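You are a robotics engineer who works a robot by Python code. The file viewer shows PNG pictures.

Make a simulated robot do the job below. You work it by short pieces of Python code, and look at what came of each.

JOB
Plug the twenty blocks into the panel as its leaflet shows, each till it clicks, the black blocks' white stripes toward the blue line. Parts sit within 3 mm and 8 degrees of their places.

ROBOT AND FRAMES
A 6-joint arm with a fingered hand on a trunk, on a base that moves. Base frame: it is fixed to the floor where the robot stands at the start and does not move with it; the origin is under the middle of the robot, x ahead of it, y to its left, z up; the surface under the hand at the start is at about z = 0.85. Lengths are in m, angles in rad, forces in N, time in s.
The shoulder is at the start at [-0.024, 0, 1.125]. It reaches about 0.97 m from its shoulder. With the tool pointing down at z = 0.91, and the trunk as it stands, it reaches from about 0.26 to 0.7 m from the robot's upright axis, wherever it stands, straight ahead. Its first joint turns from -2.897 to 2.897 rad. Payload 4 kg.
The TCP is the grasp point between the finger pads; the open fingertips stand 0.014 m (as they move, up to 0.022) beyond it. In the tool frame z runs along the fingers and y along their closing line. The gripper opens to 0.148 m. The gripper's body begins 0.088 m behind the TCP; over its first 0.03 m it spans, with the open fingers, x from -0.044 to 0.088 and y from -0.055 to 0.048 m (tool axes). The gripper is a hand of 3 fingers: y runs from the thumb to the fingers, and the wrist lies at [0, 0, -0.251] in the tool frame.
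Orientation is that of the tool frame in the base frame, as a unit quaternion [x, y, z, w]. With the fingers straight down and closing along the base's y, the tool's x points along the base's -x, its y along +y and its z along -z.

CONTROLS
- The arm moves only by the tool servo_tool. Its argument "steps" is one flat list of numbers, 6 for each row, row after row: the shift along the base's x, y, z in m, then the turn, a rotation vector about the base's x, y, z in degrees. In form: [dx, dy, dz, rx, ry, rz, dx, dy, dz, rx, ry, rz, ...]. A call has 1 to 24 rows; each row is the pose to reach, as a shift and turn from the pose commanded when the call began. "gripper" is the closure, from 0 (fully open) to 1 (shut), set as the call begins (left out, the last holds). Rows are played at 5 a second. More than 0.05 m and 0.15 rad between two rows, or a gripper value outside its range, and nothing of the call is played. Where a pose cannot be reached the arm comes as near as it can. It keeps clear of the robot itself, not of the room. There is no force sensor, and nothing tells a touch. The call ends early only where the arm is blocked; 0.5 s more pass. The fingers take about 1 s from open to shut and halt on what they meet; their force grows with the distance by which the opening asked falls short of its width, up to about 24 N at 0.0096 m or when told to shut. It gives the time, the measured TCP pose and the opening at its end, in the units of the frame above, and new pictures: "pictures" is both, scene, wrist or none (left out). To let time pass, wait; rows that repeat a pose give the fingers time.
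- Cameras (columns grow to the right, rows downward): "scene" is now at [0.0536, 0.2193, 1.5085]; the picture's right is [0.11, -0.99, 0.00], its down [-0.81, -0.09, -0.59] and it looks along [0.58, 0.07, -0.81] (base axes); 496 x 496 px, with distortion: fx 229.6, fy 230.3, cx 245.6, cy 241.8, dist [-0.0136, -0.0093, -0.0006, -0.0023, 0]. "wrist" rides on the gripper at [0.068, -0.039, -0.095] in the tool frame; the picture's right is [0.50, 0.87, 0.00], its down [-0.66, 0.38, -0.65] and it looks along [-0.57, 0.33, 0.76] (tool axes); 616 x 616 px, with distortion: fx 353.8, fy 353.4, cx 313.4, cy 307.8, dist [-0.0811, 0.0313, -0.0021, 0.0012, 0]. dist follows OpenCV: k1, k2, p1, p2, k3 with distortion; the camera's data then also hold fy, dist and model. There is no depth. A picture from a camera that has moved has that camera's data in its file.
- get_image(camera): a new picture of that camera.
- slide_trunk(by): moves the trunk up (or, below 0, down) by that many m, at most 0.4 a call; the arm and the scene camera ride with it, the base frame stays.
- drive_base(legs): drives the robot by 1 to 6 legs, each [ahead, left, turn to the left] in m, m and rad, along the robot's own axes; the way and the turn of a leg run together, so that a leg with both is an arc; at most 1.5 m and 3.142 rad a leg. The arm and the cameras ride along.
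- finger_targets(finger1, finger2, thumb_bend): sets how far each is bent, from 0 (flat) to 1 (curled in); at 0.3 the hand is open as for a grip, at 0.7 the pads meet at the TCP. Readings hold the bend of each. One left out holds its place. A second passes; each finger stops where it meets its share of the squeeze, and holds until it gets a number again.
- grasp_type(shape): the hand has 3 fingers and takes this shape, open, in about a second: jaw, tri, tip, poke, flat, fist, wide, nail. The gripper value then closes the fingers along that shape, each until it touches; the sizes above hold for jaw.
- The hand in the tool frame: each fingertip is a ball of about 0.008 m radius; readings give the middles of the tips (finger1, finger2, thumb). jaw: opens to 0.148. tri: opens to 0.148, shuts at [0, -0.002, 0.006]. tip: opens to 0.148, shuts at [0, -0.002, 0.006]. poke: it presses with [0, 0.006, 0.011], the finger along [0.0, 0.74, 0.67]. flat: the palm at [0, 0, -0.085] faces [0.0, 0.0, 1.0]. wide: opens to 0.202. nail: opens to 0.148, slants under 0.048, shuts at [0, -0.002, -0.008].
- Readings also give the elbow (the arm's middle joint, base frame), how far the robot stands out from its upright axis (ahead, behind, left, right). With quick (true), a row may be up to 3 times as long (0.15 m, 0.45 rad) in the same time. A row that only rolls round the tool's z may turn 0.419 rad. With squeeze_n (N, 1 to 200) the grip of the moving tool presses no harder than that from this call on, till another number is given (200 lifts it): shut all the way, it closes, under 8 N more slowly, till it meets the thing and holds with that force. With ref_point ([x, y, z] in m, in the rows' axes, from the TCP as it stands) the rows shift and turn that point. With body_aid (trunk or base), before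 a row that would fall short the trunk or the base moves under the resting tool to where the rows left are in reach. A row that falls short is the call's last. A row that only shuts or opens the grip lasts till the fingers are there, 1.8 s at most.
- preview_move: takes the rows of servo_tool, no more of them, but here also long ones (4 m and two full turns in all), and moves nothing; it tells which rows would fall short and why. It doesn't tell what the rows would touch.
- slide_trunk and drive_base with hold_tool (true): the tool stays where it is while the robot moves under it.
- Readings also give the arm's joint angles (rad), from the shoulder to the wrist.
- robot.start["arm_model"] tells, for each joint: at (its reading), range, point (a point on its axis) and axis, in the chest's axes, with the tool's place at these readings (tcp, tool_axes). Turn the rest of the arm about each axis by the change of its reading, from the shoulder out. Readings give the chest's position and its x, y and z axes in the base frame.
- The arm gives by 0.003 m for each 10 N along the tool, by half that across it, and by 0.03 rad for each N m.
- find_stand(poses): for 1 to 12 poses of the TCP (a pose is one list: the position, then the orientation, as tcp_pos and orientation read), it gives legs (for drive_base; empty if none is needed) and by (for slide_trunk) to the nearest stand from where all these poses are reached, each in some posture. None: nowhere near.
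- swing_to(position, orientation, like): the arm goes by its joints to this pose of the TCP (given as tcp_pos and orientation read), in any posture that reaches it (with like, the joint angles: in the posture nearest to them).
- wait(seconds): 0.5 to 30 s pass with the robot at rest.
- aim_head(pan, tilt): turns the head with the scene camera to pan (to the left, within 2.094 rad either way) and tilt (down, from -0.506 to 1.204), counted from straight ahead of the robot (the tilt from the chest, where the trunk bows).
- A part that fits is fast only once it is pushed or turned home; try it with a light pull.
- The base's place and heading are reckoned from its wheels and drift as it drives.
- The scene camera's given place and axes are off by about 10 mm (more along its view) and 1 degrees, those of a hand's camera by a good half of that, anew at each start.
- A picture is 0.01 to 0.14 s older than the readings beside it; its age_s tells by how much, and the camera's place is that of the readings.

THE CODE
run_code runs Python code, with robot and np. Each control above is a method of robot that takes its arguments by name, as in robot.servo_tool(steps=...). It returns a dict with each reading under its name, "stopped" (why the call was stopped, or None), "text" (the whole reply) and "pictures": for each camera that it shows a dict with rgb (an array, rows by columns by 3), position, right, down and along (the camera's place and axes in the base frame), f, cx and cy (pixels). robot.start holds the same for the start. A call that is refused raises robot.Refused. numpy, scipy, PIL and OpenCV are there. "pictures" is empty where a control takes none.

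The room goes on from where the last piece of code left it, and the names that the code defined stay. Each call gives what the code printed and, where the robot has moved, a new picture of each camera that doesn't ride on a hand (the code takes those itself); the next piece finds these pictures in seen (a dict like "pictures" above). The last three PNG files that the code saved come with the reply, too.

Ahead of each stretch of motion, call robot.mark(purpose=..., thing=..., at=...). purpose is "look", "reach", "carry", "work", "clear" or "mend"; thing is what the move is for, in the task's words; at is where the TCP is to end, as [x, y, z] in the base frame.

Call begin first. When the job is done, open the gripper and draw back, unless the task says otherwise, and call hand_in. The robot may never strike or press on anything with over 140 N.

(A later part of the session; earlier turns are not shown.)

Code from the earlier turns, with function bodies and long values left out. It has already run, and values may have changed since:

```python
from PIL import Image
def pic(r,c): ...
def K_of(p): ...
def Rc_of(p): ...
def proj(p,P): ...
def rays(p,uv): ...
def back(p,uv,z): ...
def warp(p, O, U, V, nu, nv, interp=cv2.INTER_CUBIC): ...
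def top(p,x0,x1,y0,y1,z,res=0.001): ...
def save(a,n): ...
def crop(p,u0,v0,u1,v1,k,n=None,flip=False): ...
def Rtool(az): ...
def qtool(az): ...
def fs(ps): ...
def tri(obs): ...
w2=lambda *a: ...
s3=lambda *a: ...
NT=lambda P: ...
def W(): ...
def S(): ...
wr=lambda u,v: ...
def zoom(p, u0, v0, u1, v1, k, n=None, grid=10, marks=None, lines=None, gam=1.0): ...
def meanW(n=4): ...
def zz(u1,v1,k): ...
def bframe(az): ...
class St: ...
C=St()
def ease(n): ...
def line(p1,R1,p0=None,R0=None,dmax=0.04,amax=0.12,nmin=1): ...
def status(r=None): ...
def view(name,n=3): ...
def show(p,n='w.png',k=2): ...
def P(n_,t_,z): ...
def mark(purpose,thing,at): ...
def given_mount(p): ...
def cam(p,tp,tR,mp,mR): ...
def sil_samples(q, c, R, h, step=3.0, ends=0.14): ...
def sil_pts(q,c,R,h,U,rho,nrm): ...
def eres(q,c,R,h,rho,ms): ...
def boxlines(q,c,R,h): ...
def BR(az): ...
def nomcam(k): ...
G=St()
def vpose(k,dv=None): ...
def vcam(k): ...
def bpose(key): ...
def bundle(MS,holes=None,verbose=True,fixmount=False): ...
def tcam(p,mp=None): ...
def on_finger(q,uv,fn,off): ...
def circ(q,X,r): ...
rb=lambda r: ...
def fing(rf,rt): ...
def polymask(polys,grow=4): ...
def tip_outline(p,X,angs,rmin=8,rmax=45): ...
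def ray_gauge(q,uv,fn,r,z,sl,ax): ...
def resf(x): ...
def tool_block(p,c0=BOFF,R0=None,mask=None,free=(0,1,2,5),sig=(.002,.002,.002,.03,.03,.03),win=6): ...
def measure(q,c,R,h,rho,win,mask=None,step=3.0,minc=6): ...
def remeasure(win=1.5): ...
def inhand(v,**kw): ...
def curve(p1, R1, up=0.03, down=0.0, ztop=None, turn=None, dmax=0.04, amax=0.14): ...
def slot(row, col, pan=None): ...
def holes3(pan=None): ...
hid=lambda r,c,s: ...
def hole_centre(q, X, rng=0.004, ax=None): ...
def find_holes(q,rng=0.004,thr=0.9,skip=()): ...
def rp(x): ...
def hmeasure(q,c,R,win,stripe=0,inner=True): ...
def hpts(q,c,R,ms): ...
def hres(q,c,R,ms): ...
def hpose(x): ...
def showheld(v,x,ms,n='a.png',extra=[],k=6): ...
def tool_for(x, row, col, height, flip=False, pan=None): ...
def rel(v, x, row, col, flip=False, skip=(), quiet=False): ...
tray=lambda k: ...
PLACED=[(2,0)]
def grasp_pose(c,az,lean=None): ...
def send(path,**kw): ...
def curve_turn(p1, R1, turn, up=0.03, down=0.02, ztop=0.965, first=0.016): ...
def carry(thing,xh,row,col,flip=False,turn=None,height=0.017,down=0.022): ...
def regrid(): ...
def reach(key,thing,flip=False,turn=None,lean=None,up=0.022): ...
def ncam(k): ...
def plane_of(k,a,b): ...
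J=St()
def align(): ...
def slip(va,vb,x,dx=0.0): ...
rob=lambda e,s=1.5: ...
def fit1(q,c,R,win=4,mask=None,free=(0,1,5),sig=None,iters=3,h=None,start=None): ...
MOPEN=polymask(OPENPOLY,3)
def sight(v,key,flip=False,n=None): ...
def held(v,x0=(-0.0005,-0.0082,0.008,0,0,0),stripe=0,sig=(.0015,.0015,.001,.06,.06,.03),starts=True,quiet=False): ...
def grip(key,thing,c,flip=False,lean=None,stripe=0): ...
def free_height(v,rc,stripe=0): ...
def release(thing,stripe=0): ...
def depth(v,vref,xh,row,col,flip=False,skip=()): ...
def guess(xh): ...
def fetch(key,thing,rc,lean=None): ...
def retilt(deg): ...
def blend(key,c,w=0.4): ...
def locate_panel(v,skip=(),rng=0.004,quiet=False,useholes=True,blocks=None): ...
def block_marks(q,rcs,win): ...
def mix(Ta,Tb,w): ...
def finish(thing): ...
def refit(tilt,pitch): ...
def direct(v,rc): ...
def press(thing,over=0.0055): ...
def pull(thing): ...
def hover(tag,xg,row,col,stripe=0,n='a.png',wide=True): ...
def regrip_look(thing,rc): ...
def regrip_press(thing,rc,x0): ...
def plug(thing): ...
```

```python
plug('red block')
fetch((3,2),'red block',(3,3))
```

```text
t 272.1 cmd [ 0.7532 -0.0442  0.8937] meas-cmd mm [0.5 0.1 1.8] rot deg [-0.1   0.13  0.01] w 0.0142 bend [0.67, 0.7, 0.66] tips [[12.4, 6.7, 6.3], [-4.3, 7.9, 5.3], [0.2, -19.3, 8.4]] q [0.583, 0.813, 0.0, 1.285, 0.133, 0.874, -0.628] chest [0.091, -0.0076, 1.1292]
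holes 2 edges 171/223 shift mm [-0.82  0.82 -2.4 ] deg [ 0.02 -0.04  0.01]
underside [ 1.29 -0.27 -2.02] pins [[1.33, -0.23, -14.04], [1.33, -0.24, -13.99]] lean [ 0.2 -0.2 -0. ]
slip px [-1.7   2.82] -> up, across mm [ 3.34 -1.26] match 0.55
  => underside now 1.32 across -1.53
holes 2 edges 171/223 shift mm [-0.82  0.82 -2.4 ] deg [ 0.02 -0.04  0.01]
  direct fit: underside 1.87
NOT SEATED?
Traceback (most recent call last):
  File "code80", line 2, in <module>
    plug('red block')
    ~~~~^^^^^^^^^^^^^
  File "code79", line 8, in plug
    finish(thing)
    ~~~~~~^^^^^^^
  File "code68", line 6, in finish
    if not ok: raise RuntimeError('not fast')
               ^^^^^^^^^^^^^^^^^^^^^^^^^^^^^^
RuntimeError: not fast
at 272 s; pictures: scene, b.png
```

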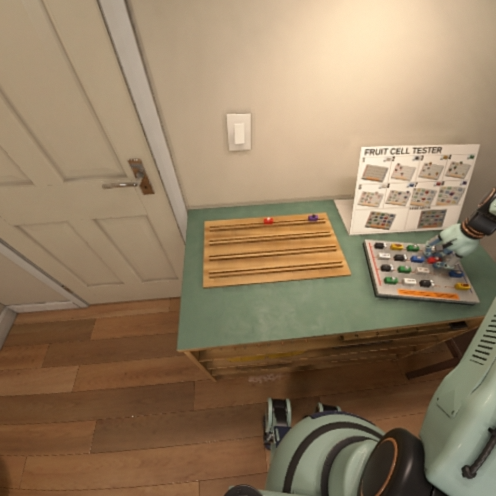

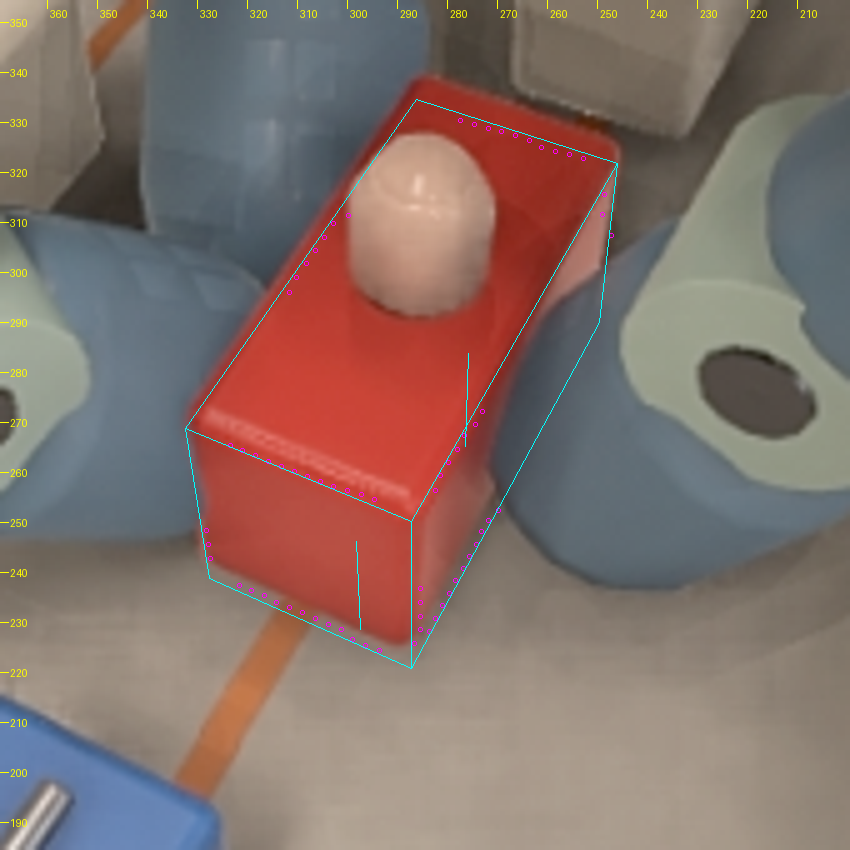

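```python
h=regrip_look('red block',(1,3))
```

```text
underside [-0.17  0.94 14.74] pins [[-0.23, 1.38, 2.79], [-0.23, 1.4, 2.7]] lean [2.2 0.3 0. ]
t 273.4 cmd [ 0.7532 -0.0442  0.8937] meas-cmd mm [-1.2  0.7  3. ] rot deg [-0.27  0.5   0.  ] w 0.0269 bend [0.63, 0.63, 0.62] tips [[16.9, 10.8, 7.1], [-15.1, 15.3, 6.1], [0.3, -27.8, 8.1]] q [0.583, 0.813, 0.0, 1.279, 0.127, 0.885, -0.625] chest [0.0909, -0.0076, 1.1292]
t 274.3 cmd [ 0.754  -0.0434  0.902 ] meas-cmd mm [-0.1  1.8  0.3] rot deg [0.01 0.03 0.09] w 0.028 bend [0.63, 0.63, 0.6] tips [[16.9, 10.8, 7.1], [-17.2, 12.5, 5.9], [0.5, -28.5, 5.4]] q [0.571, 0.843, 0.0, 1.197, 0.086, 0.988, -0.623] chest [0.0913, -0.0076, 1.1292]
let go (1, 3) underside [ 0.12 -0.06  1.57] lean [ 0.1 -0.5  1. ] 58 holes 4
holes 4 edges 166/228 shift mm [ 0.01  0.73 -0.28] deg [-0.08 -0.23 -0.02]
in tool [ 0.7 -6.1 11.3]
at 274 s; pictures: scene, b.png
```

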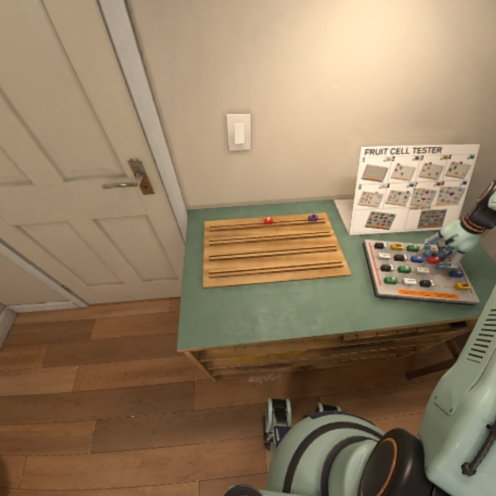

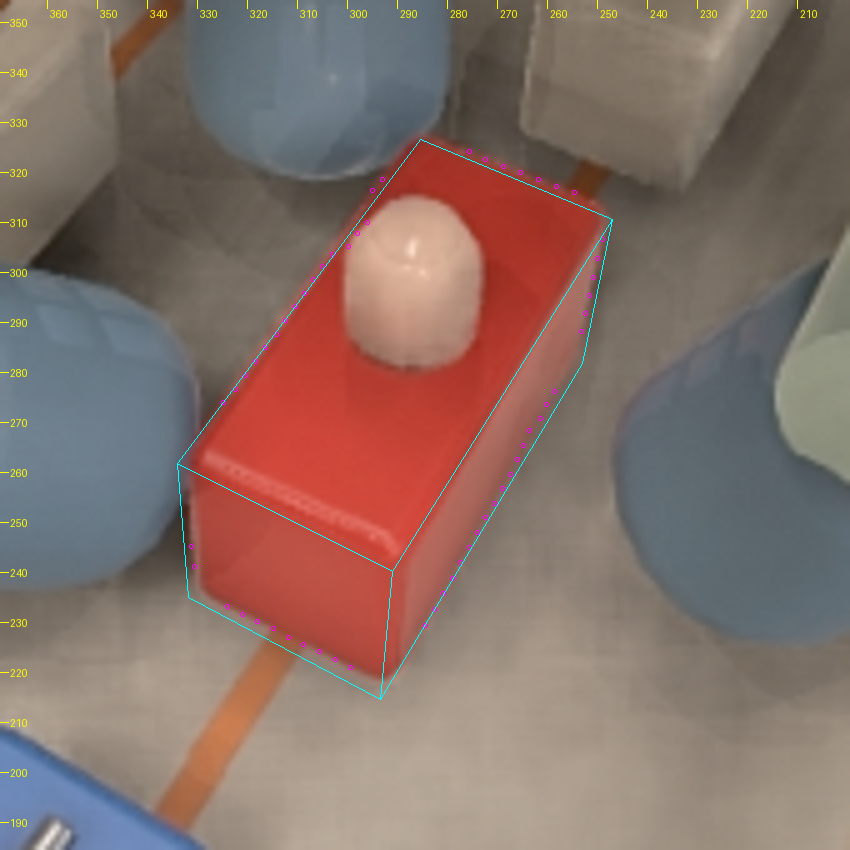

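```python
send([(C.p+C.R@np.array([0.0005,0.0011,0.0009]),C.R)])
regrip_press('red block',(1,3),[0.0002,-0.007,0.0098,0.02,0,0])
```

```text
t 276.2 cmd [ 0.7547 -0.0424  0.9011] meas-cmd mm [0.2 2.5 1.2] rot deg [-0.03  0.18  0.09] w 0.0136 bend [0.67, 0.68, 0.65] tips [[10.2, 7.4, 8.8], [-9.9, 6.8, 7.0], [-0.2, -19.2, 6.8]] q [0.569, 0.846, 0.0, 1.19, 0.084, 0.991, -0.62] chest [0.0913, -0.0076, 1.1292]
held [ 0.44 -7.25 10.18] [ 1.4  0.1 -0.2] score 45.2 edge res [-0.0, 0.1, -0.1, -0.1, -0.0, 0.0, -0.1, -0.8, 1.8]
holes 4 edges 157/224 shift mm [-0.39  0.55 -0.34] deg [-0.07 -0.26 -0.04]
underside [-0.15  0.19  1.87] pins [[-0.18, -0.13, -10.11], [-0.18, -0.07, -10.15]] lean [-1.4  0.1  0.2]
t 277.4 cmd [ 0.7542 -0.0429  0.8936] meas-cmd mm [0.8 2.4 4.6] rot deg [-0.12 -0.29  0.38] w 0.0143 bend [0.67, 0.68, 0.65] tips [[10.7, 7.8, 5.0], [-10.8, 7.7, 4.6], [-0.2, -19.2, 6.8]] q [0.572, 0.834, 0.0, 1.232, 0.099, 0.937, -0.635] chest [0.0901, -0.0083, 1.13]
holes 2 edges 160/215 shift mm [-0.25  0.62 -3.89] deg [ 0.12  0.15 -0.29]
underside [ 0.16 -0.05 -2.28] pins [[0.24, -0.03, -14.34], [0.24, 0.05, -14.22]] lean [ 0.3 -0.4  0.2]
slip px [-0.19  6.11] -> up, across mm [ 3.4  -0.01] match 0.9
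  => underside now 1.12 across -0.06
holes 2 edges 160/215 shift mm [-0.25  0.62 -3.89] deg [ 0.12  0.15 -0.29]
  direct fit: underside 0.67
underside [0.04 0.47 0.21] pins [[0.08, 0.46, -11.82], [0.08, 0.53, -11.76]] lean [ 0.2 -0.2  0.2]
slip px [-1.17  0.8 ] -> up, across mm [ 0.73 -0.43] match 0.93
  => underside now 0.94 across 0.03
FAST arm gave 1.4 block sank in grip 2.7
let go (1, 3) underside [ 0.04 -0.06  0.47] lean [ 0.1 -0.3  0. ] 63 holes 4
at 281 s; pictures: scene, a.png, b.png
```

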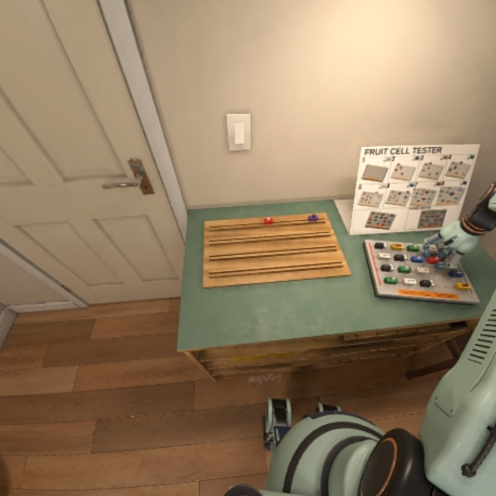

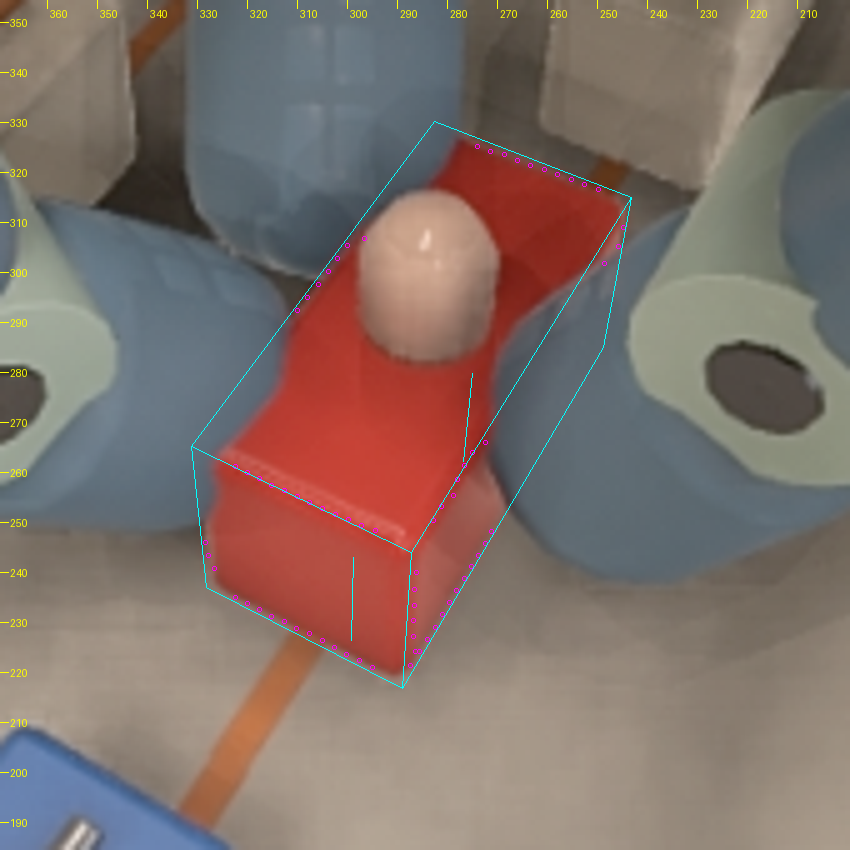

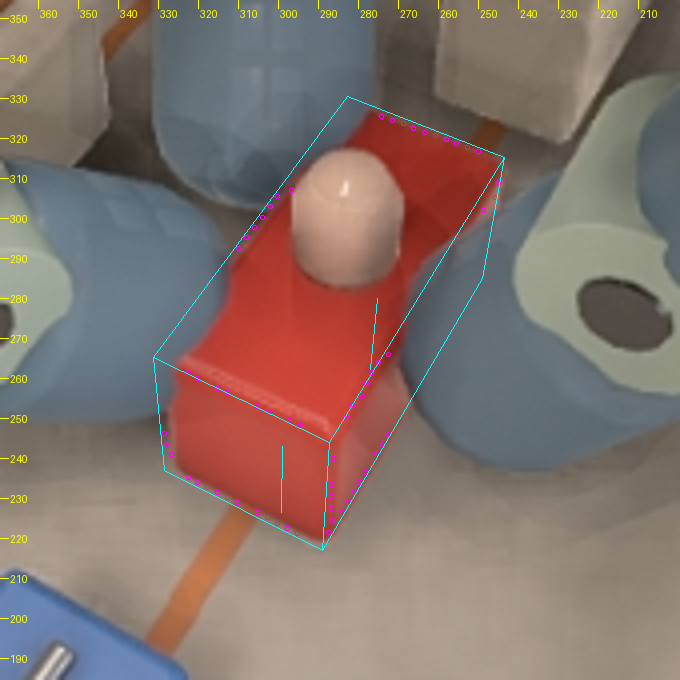

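```python
BOFF=np.array([0,-0.0073,0.0106])
fetch((3,2),'red block',(3,3))
```

```text
rows 18
t 284.8 cmd [0.6014 0.4974 0.9167] meas-cmd mm [ 1.   0.3 -0.1] rot deg [-0.21  0.1   0.05] w 0.0278 bend [0.62, 0.62, 0.6] tips [[19.9, 12.1, 6.2], [-20.1, 11.3, 6.3], [-0.4, -26.0, 6.1]] q [-0.309, 0.997, 0.0, 0.806, -0.045, 1.216, 0.119] chest [0.0908, -0.0071, 1.1289]
sight (3, 2) off (right, away, up) mm [-1.32  1.84 -0.48] az 39.8 score 50.9 56 in tool [ 1.3 -5.5 33.1]
sight (3, 2) off (right, away, up) mm [-1.09  1.36 -0.41] az 39.5 score 46.9 58 in tool [ 0.6 -6.4 11. ]
t 286.9 cmd [0.6014 0.4981 0.8947] meas-cmd mm [-0.1  0.1  1.8] rot deg [-0.21  0.1   0.05] w 0.0138 bend [0.66, 0.66, 0.65] tips [[11.2, 9.9, 8.2], [-10.7, 10.7, 8.3], [-0.2, -17.1, 5.6]] q [-0.309, 1.026, 0.0, 0.81, -0.045, 1.183, 0.12] chest [0.0907, -0.0071, 1.1289]
held [ 0.71 -5.85 11.53] [ 3.1  0.6 -0.6] score 39.2 edge res [0.0, 0.1, 1.6, -0.2, 0.1, -0.0, 0.1, 2.2, 1.2]
rows 20
t 291.3 cmd [ 0.676  -0.0863  0.9179] meas-cmd mm [ 2.3  3.2 -1. ] rot deg [-0.02 -0.18  0.23] w 0.0138 bend [0.65, 0.65, 0.65] tips [[10.7, 11.7, 8.6], [-10.7, 10.7, 8.3], [0.1, -16.0, 5.5]] q [0.674, 0.623, 0.0, 1.614, 0.171, 0.747, -0.791] chest [0.0909, -0.0071, 1.1289]
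held [ 0.38 -5.13 11.05] [ 9.2  0.6 -1. ] score 33.0 edge res [-0.1, 0.1, 0.4, -0.5, 0.2, -0.1, -1.0, -0.0, 0.9]
holes 0 edges 166/199 shift mm [-2.44  0.08  1.53] deg [-0.16  0.18 -0.3 ]
underside [ 1.57  2.09 15.64] pins [[1.58, 0.9, 3.69], [1.58, 1.1, 3.69]] lean [-5.2 -0.   0.6]
err 1.93 lean 5.2
at 291 s; pictures: scene, c.png, a.png, w.png
```

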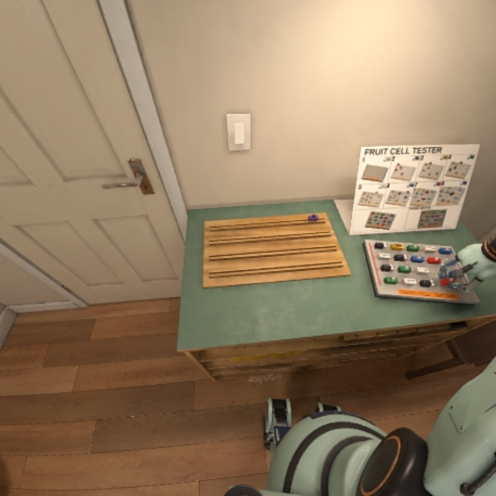

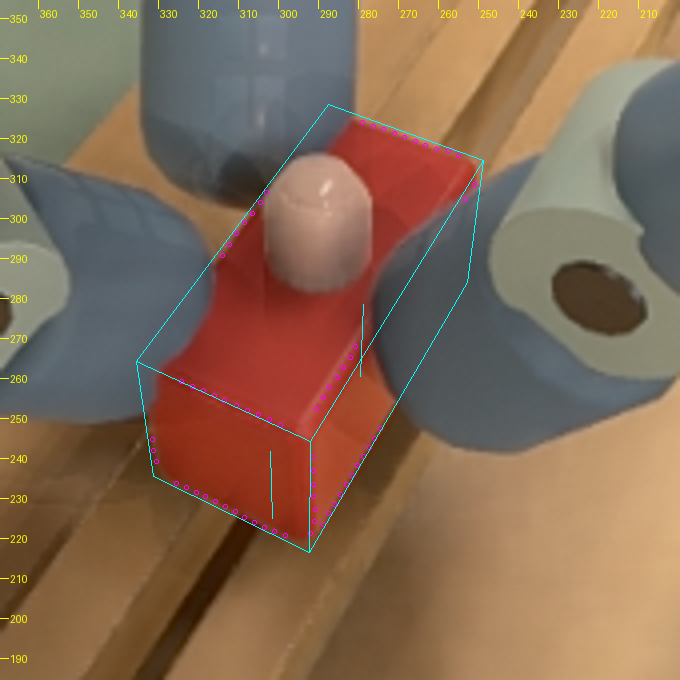

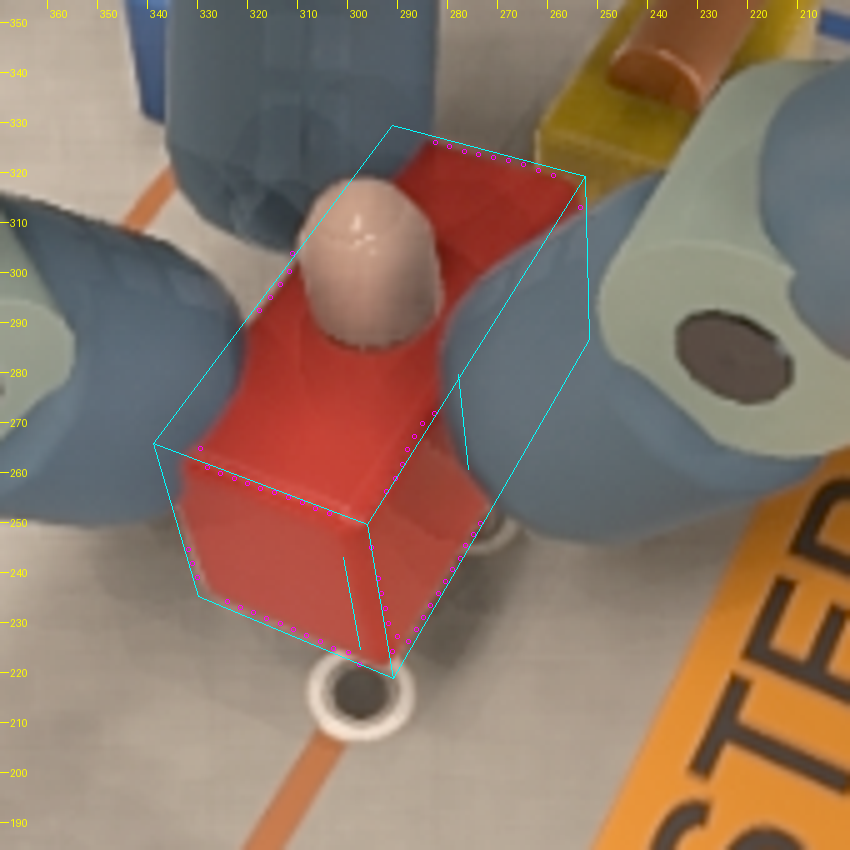

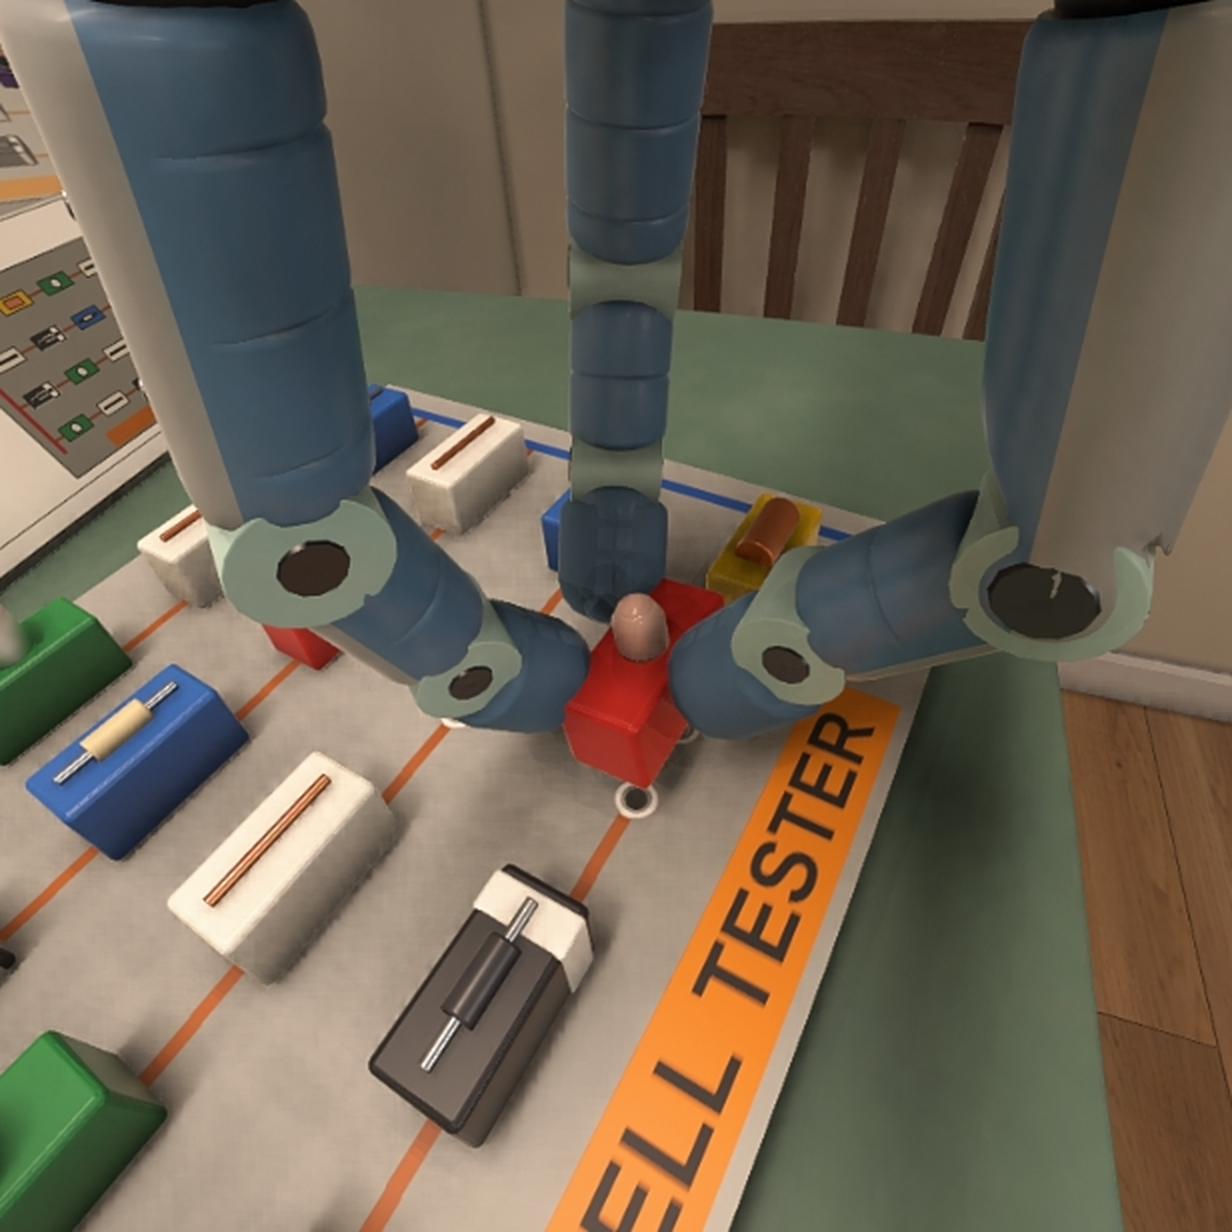

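```python
plug('red block')
BOFF=np.array([0,-0.0075,0.0100])
fetch((3,4),'purple block',(2,3))
```

```text
held [ 0.2  -5.04 11.32] [ 9.7  0.3 -0.9] score 35.2 edge res [-0.2, 0.1, 1.3, 0.6, 0.0, -0.0, -0.8, 0.7, 0.8]
holes 0 edges 159/197 shift mm [-2.01  0.76  0.05] deg [-0.14 -0.04  0.13]
underside [ 0.56 -0.75 15.43] pins [[0.6, -0.83, 3.4], [0.6, -0.99, 3.46]] lean [-0.8 -0.2 -0.5]
aligned: err 1.15
t 293.9 cmd [ 0.6719 -0.0864  0.8963] meas-cmd mm [0.9 1.5 5.4] rot deg [-0.14 -0.26 -0.09] w 0.0134 bend [0.65, 0.65, 0.65] tips [[10.7, 11.7, 8.6], [-10.7, 10.7, 8.4], [-0.1, -14.4, 4.4]] q [0.705, 0.609, 0.0, 1.723, 0.337, 0.595, -0.956] chest [0.0907, -0.0079, 1.1302]
holes 0 edges 164/201 shift mm [-1.34  1.01 -4.26] deg [ 0.1   0.23 -0.03]
underside [ 0.2  -0.83 -0.85] pins [[0.27, -0.83, -12.9], [0.27, -0.78, -12.79]] lean [ 0.1 -0.3  0.2]
slip px [1.94 3.65] -> up, across mm [1.84 0.42] match 0.77
  => underside now 0.99 across -0.41
holes 0 edges 164/201 shift mm [-1.34  1.01 -4.26] deg [ 0.1   0.23 -0.03]
  direct fit: underside 0.5
holes 0 edges 167/204 shift mm [-1.58  0.91  2.15] deg [ 0.02 -0.04 -0.02]
underside [ 0.16 -0.62  0.62] pins [[0.19, -0.66, -11.4], [0.19, -0.61, -11.35]] lean [-0.1 -0.1  0.1]
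slip px [1.14 0.54] -> up, across mm [0.29 0.33] match 0.8
  => underside now 0.91 across -0.3
FAST arm gave 1.8 block sank in grip 1.5
holes 0 edges 165/200 shift mm [-1.56  0.95 -0.13] deg [0.06 0.05 0.  ]
let go (3, 3) underside [-0.08 -0.01  0.67] lean [ 0.2  0.3 -0.7] 53 holes 0
rows 16
t 299.2 cmd [0.7096 0.3671 0.9161] meas-cmd mm [-0.   2.5  1.8] rot deg [ 0.05 -0.15 -0.05] w 0.0281 bend [0.62, 0.62, 0.6] tips [[18.9, 12.2, 6.7], [-19.4, 11.9, 6.0], [-0.1, -26.9, 5.7]] q [-0.061, 1.009, 0.0, 0.771, -0.009, 1.23, -0.138] chest [0.0919, -0.0078, 1.1298]
sight (3, 4) off (right, away, up) mm [ 0.08  1.05 -0.53] az 39.9 score 44.0 56 in tool [-0.1 -6.4 32.5]
sight (3, 4) off (right, away, up) mm [ 0.41  0.49 -0.14] az 39.9 score 39.3 56 in tool [-0.4 -7.1 10.1]
t 301.4 cmd [0.7097 0.3671 0.8941] meas-cmd mm [2.1 1.9 0.2] rot deg [ 0.05 -0.15 -0.05] w 0.0122 bend [0.69, 0.69, 0.64] tips [[8.0, 6.0, 6.3], [-8.2, 5.9, 6.2], [0.0, -20.1, 5.7]] q [-0.061, 1.038, 0.0, 0.775, -0.009, 1.194, -0.138] chest [0.0919, -0.0078, 1.1298]
held [-0.31 -7.63  9.83] [-0.9  0.1 -0.6] score 37.2 edge res [0.2, -0.0, 0.2, -0.5, 0.1, -0.0, -0.5, -0.4, -0.5]
rows 16
t 304.9 cmd [ 0.7163 -0.0634  0.9158] meas-cmd mm [-0.2  1.5 -0.2] rot deg [ 0.06 -0.09 -0.17] w 0.0121 bend [0.69, 0.69, 0.64] tips [[8.0, 6.0, 6.3], [-8.2, 5.9, 6.2], [0.0, -20.1, 5.7]] q [0.609, 0.735, 0.0, 1.379, 0.093, 0.922, -0.658] chest [0.0908, -0.0075, 1.1293]
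held [-0.46 -7.68  9.41] [ 0.4 -0.1  0.6] score 36.7 edge res [-0.0, -0.1, -0.1, -0.5, 0.1, -0.0, -0.2, 0.2, 1.4]
holes 0 edges 211/272 shift mm [-0.19  0.84  0.  ] deg [-0.06  0.03  0.06]
underside [ 0.98 -0.36 17.01] pins [[1.0, -0.29, 4.99], [0.99, -0.68, 5.03]] lean [-0.6 -0.1 -1.2]
err 1.21 lean 1.2
at 305 s; pictures: scene, c.png, a.png, w.png
```

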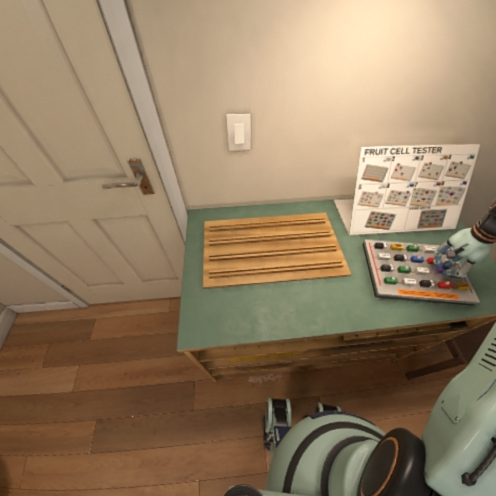

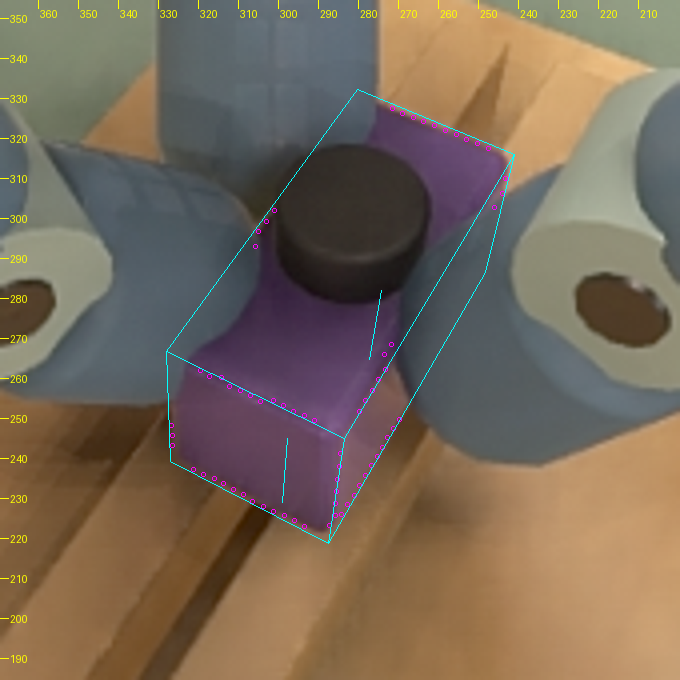

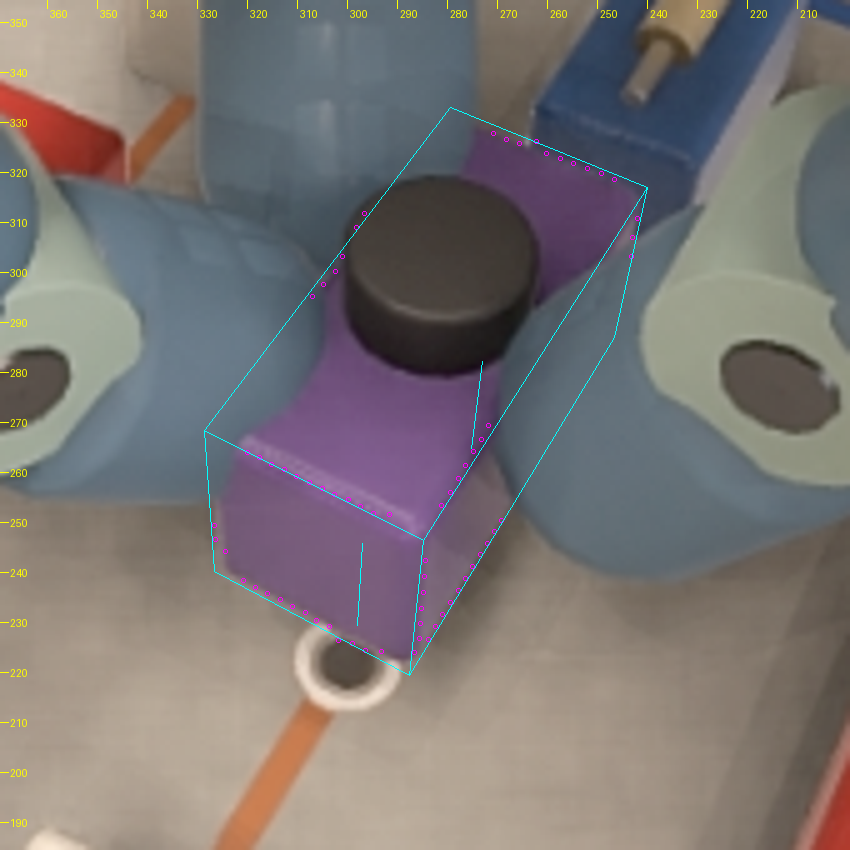

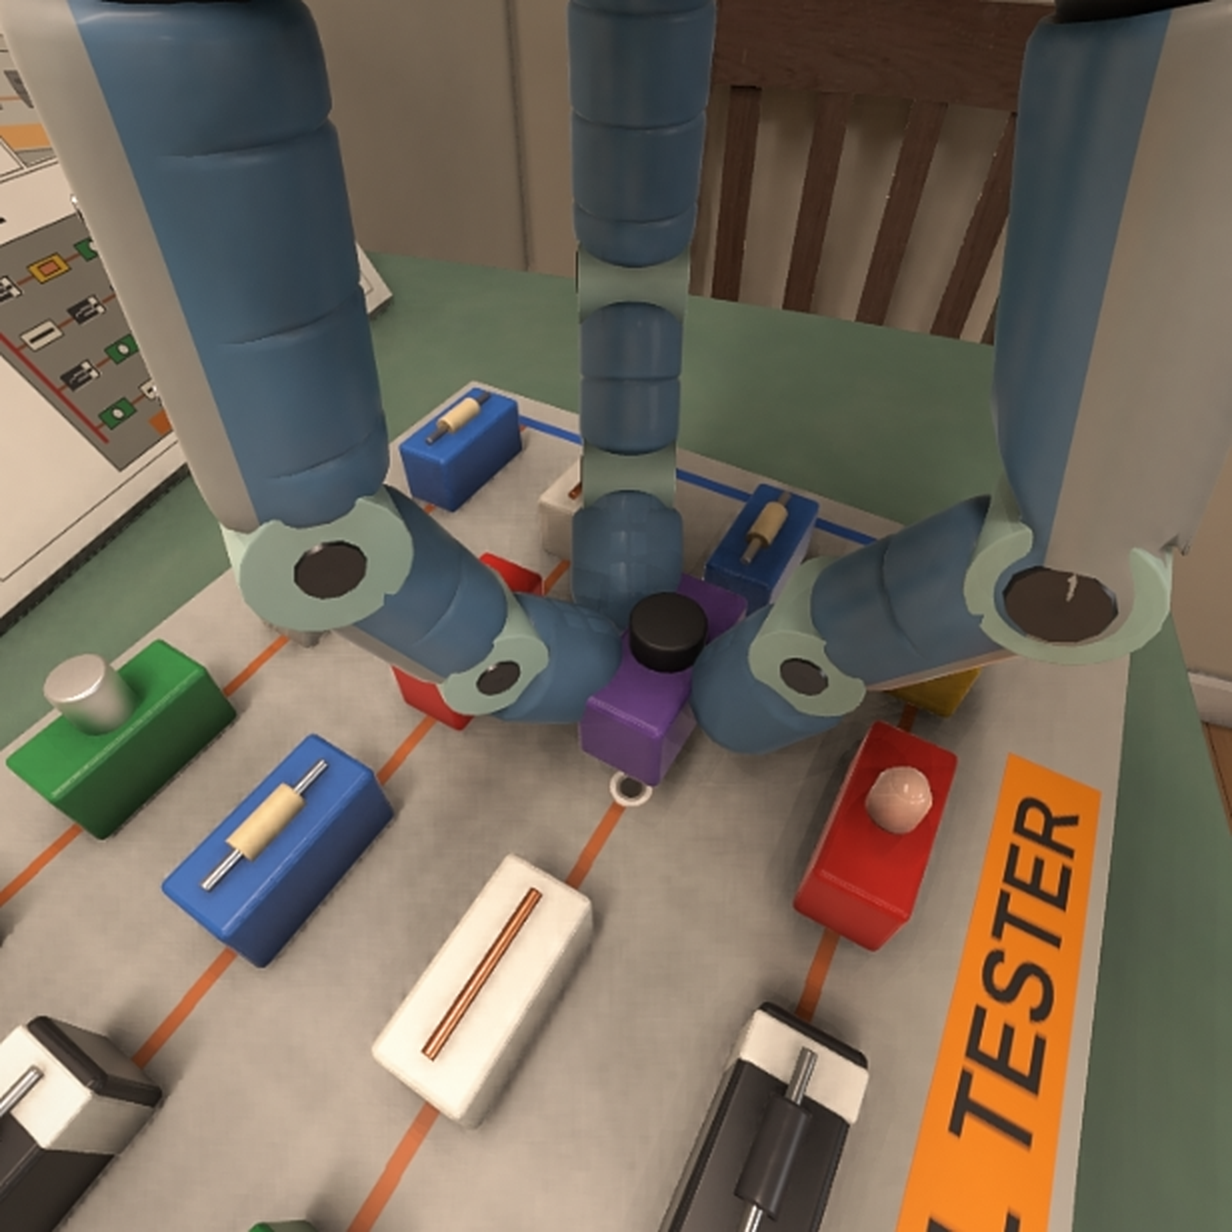

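```python
plug('purple block')
```

```text
t 306.5 cmd [ 0.716  -0.0625  0.8934] meas-cmd mm [-0.3  0.8  6. ] rot deg [-0.08 -0.16 -0.03] w 0.0121 bend [0.69, 0.69, 0.64] tips [[8.0, 6.0, 6.3], [-8.2, 4.2, 5.7], [0.0, -20.1, 5.7]] q [0.609, 0.757, 0.0, 1.391, 0.101, 0.88, -0.688] chest [0.0908, -0.0075, 1.1291]
holes 0 edges 174/252 shift mm [-0.57  0.58 -5.53] deg [-0.01  0.2  -0.11]
underside [0.19 0.42 0.02] pins [[0.21, 0.42, -12.0], [0.21, 0.48, -11.96]] lean [ 0.1 -0.1  0.2]
slip px [-1.8   0.65] -> up, across mm [ 0.99 -0.71] match 0.94
  => underside now 1.01 across -0.29
holes 0 edges 174/252 shift mm [-0.57  0.58 -5.53] deg [-0.01  0.2  -0.11]
  direct fit: underside 0.77
holes 0 edges 178/259 shift mm [-0.25  0.41  1.92] deg [ 0.    0.02 -0.1 ]
underside [-0.14  0.19  1.  ] pins [[-0.13, 0.16, -11.0], [-0.13, 0.21, -10.99]] lean [-0.  -0.1  0.2]
slip px [-1.38 -0.28] -> up, across mm [-0.01 -0.45] match 0.95
  => underside now 0.99 across -0.26
FAST arm gave 1.9 block sank in grip 1.0
holes 0 edges 182/256 shift mm [-0.45  0.43 -0.35] deg [-0.    0.09 -0.11]
let go (2, 3) underside [ 0.04 -0.16  0.68] lean [-0.  -0.3 -0. ] 59 holes 0
at 308 s; pictures: scene, b.png
```

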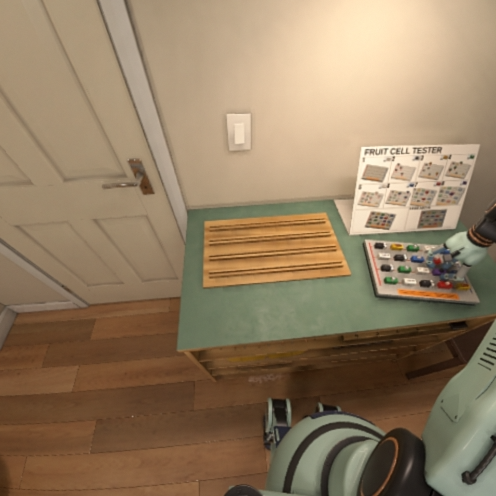

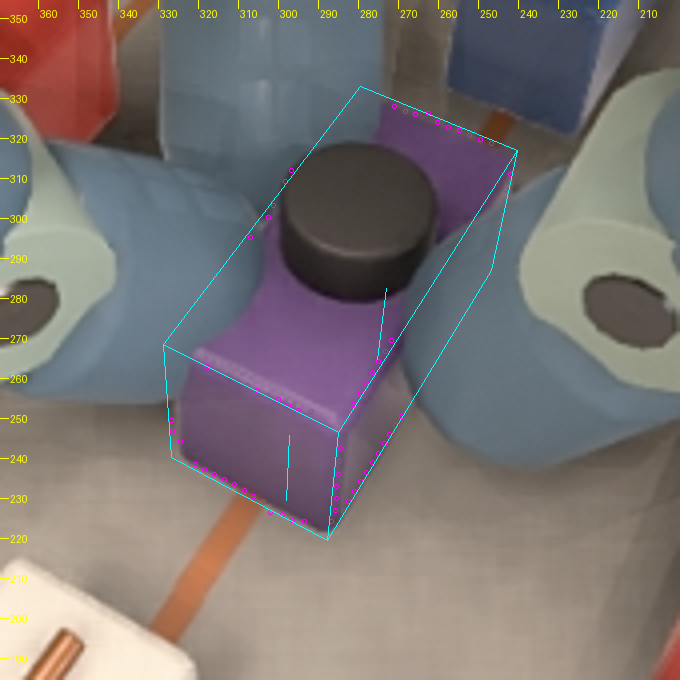

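```python
print(C.p, C.R, PLACED.keys() if hasattr(PLACED,'keys') else PLACED)
print(P(0.50,-0.33,1.03), Rtool(29))
for r in range(4): print([np.round(slot(r,c)[0] if isinstance(slot(r,c),tuple) else slot(r,c),3) for c in range(5)])
```

```text
[ 0.71598746 -0.06251605  0.90180422] [[-4.86375620e-01  8.73733500e-01  5.34110151e-03]
 [ 8.73749659e-01  4.86362676e-01  3.58895877e-03]
 [ 5.38081084e-04  6.41236767e-03 -9.99979296e-01]] [(2, 0), (3, 2), (0, 0), (1, 1), (3, 4), (0, 1), (0, 2), (2, 1), (3, 0), (0, 3), (1, 4), (2, 2), (3, 1), (1, 0), (0, 4), (2, 4), (1, 2), (1, 3), (3, 3), (2, 3)]
[0.59490585 0.07061893 1.03      ] [[-0.48480962  0.87461971  0.        ]
 [ 0.87461971  0.48480962  0.        ]
 [ 0.          0.         -1.        ]]
[array([0.71 , 0.117, 0.881]), array([0.735, 0.069, 0.881]), array([0.761, 0.022, 0.881]), array([ 0.787, -0.025,  0.881]), array([ 0.812, -0.073,  0.881])]
[array([0.671, 0.096, 0.881]), array([0.697, 0.048, 0.881]), array([0.723, 0.001, 0.881]), array([ 0.748, -0.046,  0.881]), array([ 0.774, -0.094,  0.881])]
[array([0.633, 0.075, 0.881]), array([0.658, 0.027, 0.881]), array([ 0.684, -0.02 ,  0.881]), array([ 0.71 , -0.067,  0.881]), array([ 0.735, -0.115,  0.881])]
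[array([0.594, 0.054, 0.881]), array([0.62 , 0.007, 0.881]), array([ 0.646, -0.041,  0.881]), array([ 0.671, -0.088,  0.881]), array([ 0.697, -0.135,  0.881])]
at 308 s; pictures: none, as the robot has not moved
```

```python
end=P(0.49,-0.33,1.05)
mark('clear','purple block',end)
p1=C.p+np.array([0,0,0.05])
send([(C.p+[0,0,0.008],C.R),(C.p+[0,0,0.026],C.R),(p1,C.R)])
path=curve(end,Rtool(29),up=0.02)
print(len(path), send(path,preview=True)[:300])
r=send(path,gripper=0)
status()
v=view('final'); show(v,'w.png')
```

```text
9 every row is in reach
fingertips at the last pose, as now bent (base frame): [[0.588, 0.088, 1.045], [0.608, 0.054, 1.044], [0.564, 0.052, 1.044]]
t 311.6 cmd [0.5873 0.0642 1.05  ] meas-cmd mm [-2.   0.8 -1.3] rot deg [ 0.04 -0.16  0.07] w 0.1466 bend [0.3, 0.29, 0.31] tips [[71.5, 41.0, 6.7], [-71.4, 41.5, 6.3], [-0.4, -82.1, 6.2]] q [0.384, 0.227, 0.0, 1.819, 0.061, 0.969, -0.435] chest [0.0912, -0.0076, 1.1297]
at 312 s; pictures: scene, w.png
```

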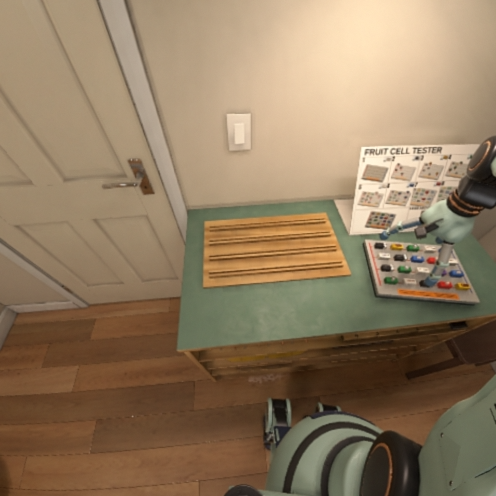

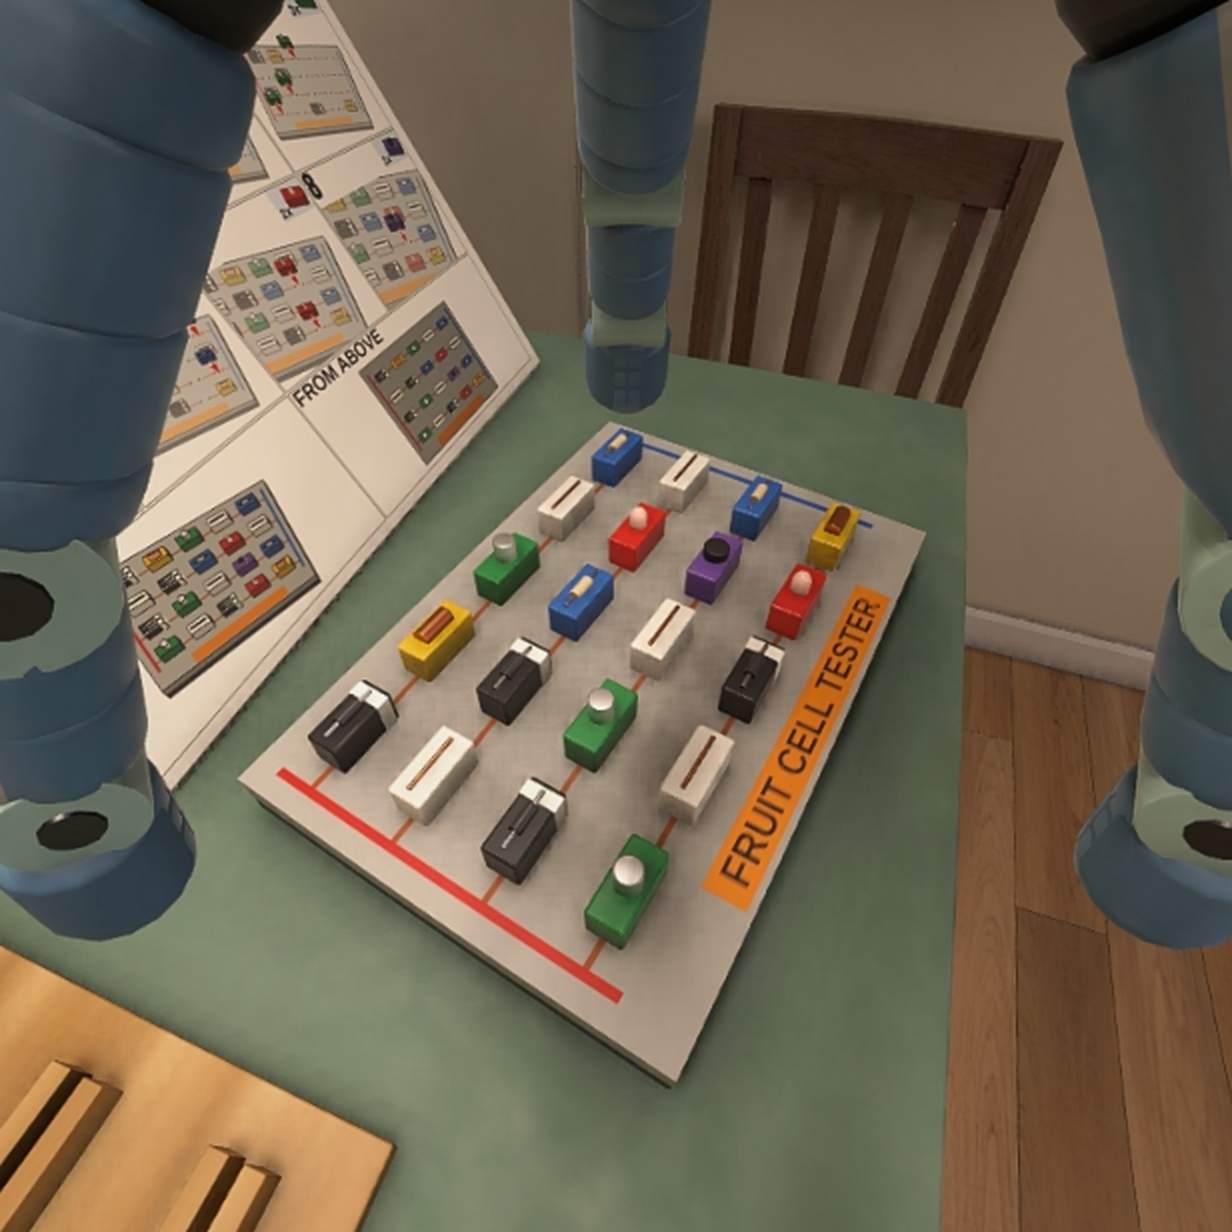

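```python
v=view('final',n=8)
f,dR=locate_panel(v,PLACED,useholes=False)
q=cam(v,*v['cmd'],G.mp,G.mR); B=dR@BR(G.pan[3])
out=np.zeros((4,5)); 
for r_ in range(4):
    for c_ in range(5):
        G.stripe=0
        s0=f(slot(r_,c_))
        try:
            c,R,ms,e=fit1(q,s0+[0,0,G.h[2]+0.0005],B,win=2,mask=np.zeros_like(MOPEN) if False else None,free=(2,),sig=[.002])
        except Exception as ex:
            c,R,ms,e=fit1(q,s0+[0,0,G.h[2]+0.0005],B,win=2,free=(0,1,2,3,4,5),sig=[.0001,.0001,.002,.002,.002,.002])
        out[r_,c_]=(B.T@(c-R[:,2]*G.h[2]-s0))[2]*1e3
print(out.round(2))
im=Image.fromarray(v['rgb']).rotate(180)
im.crop((110,195,480,555)).resize((1295,1260),Image.LANCZOS).save('a.png')
im.crop((50,140,280,360)).resize((1150,1100),Image.LANCZOS).save('b.png')
```

```text
holes 0 edges 64/68 shift mm [0.63 0.74 0.78] deg [ 0.04  0.01 -0.11]
[[ 0.47 -0.01  0.46  0.37  0.36]
 [ 0.55  0.4   0.59  0.55  0.44]
 [ 0.88  0.92  0.49  0.76  0.56]
 [ 0.75  0.72  0.18  0.85  0.25]]
at 312 s; pictures: a.png, b.png
```

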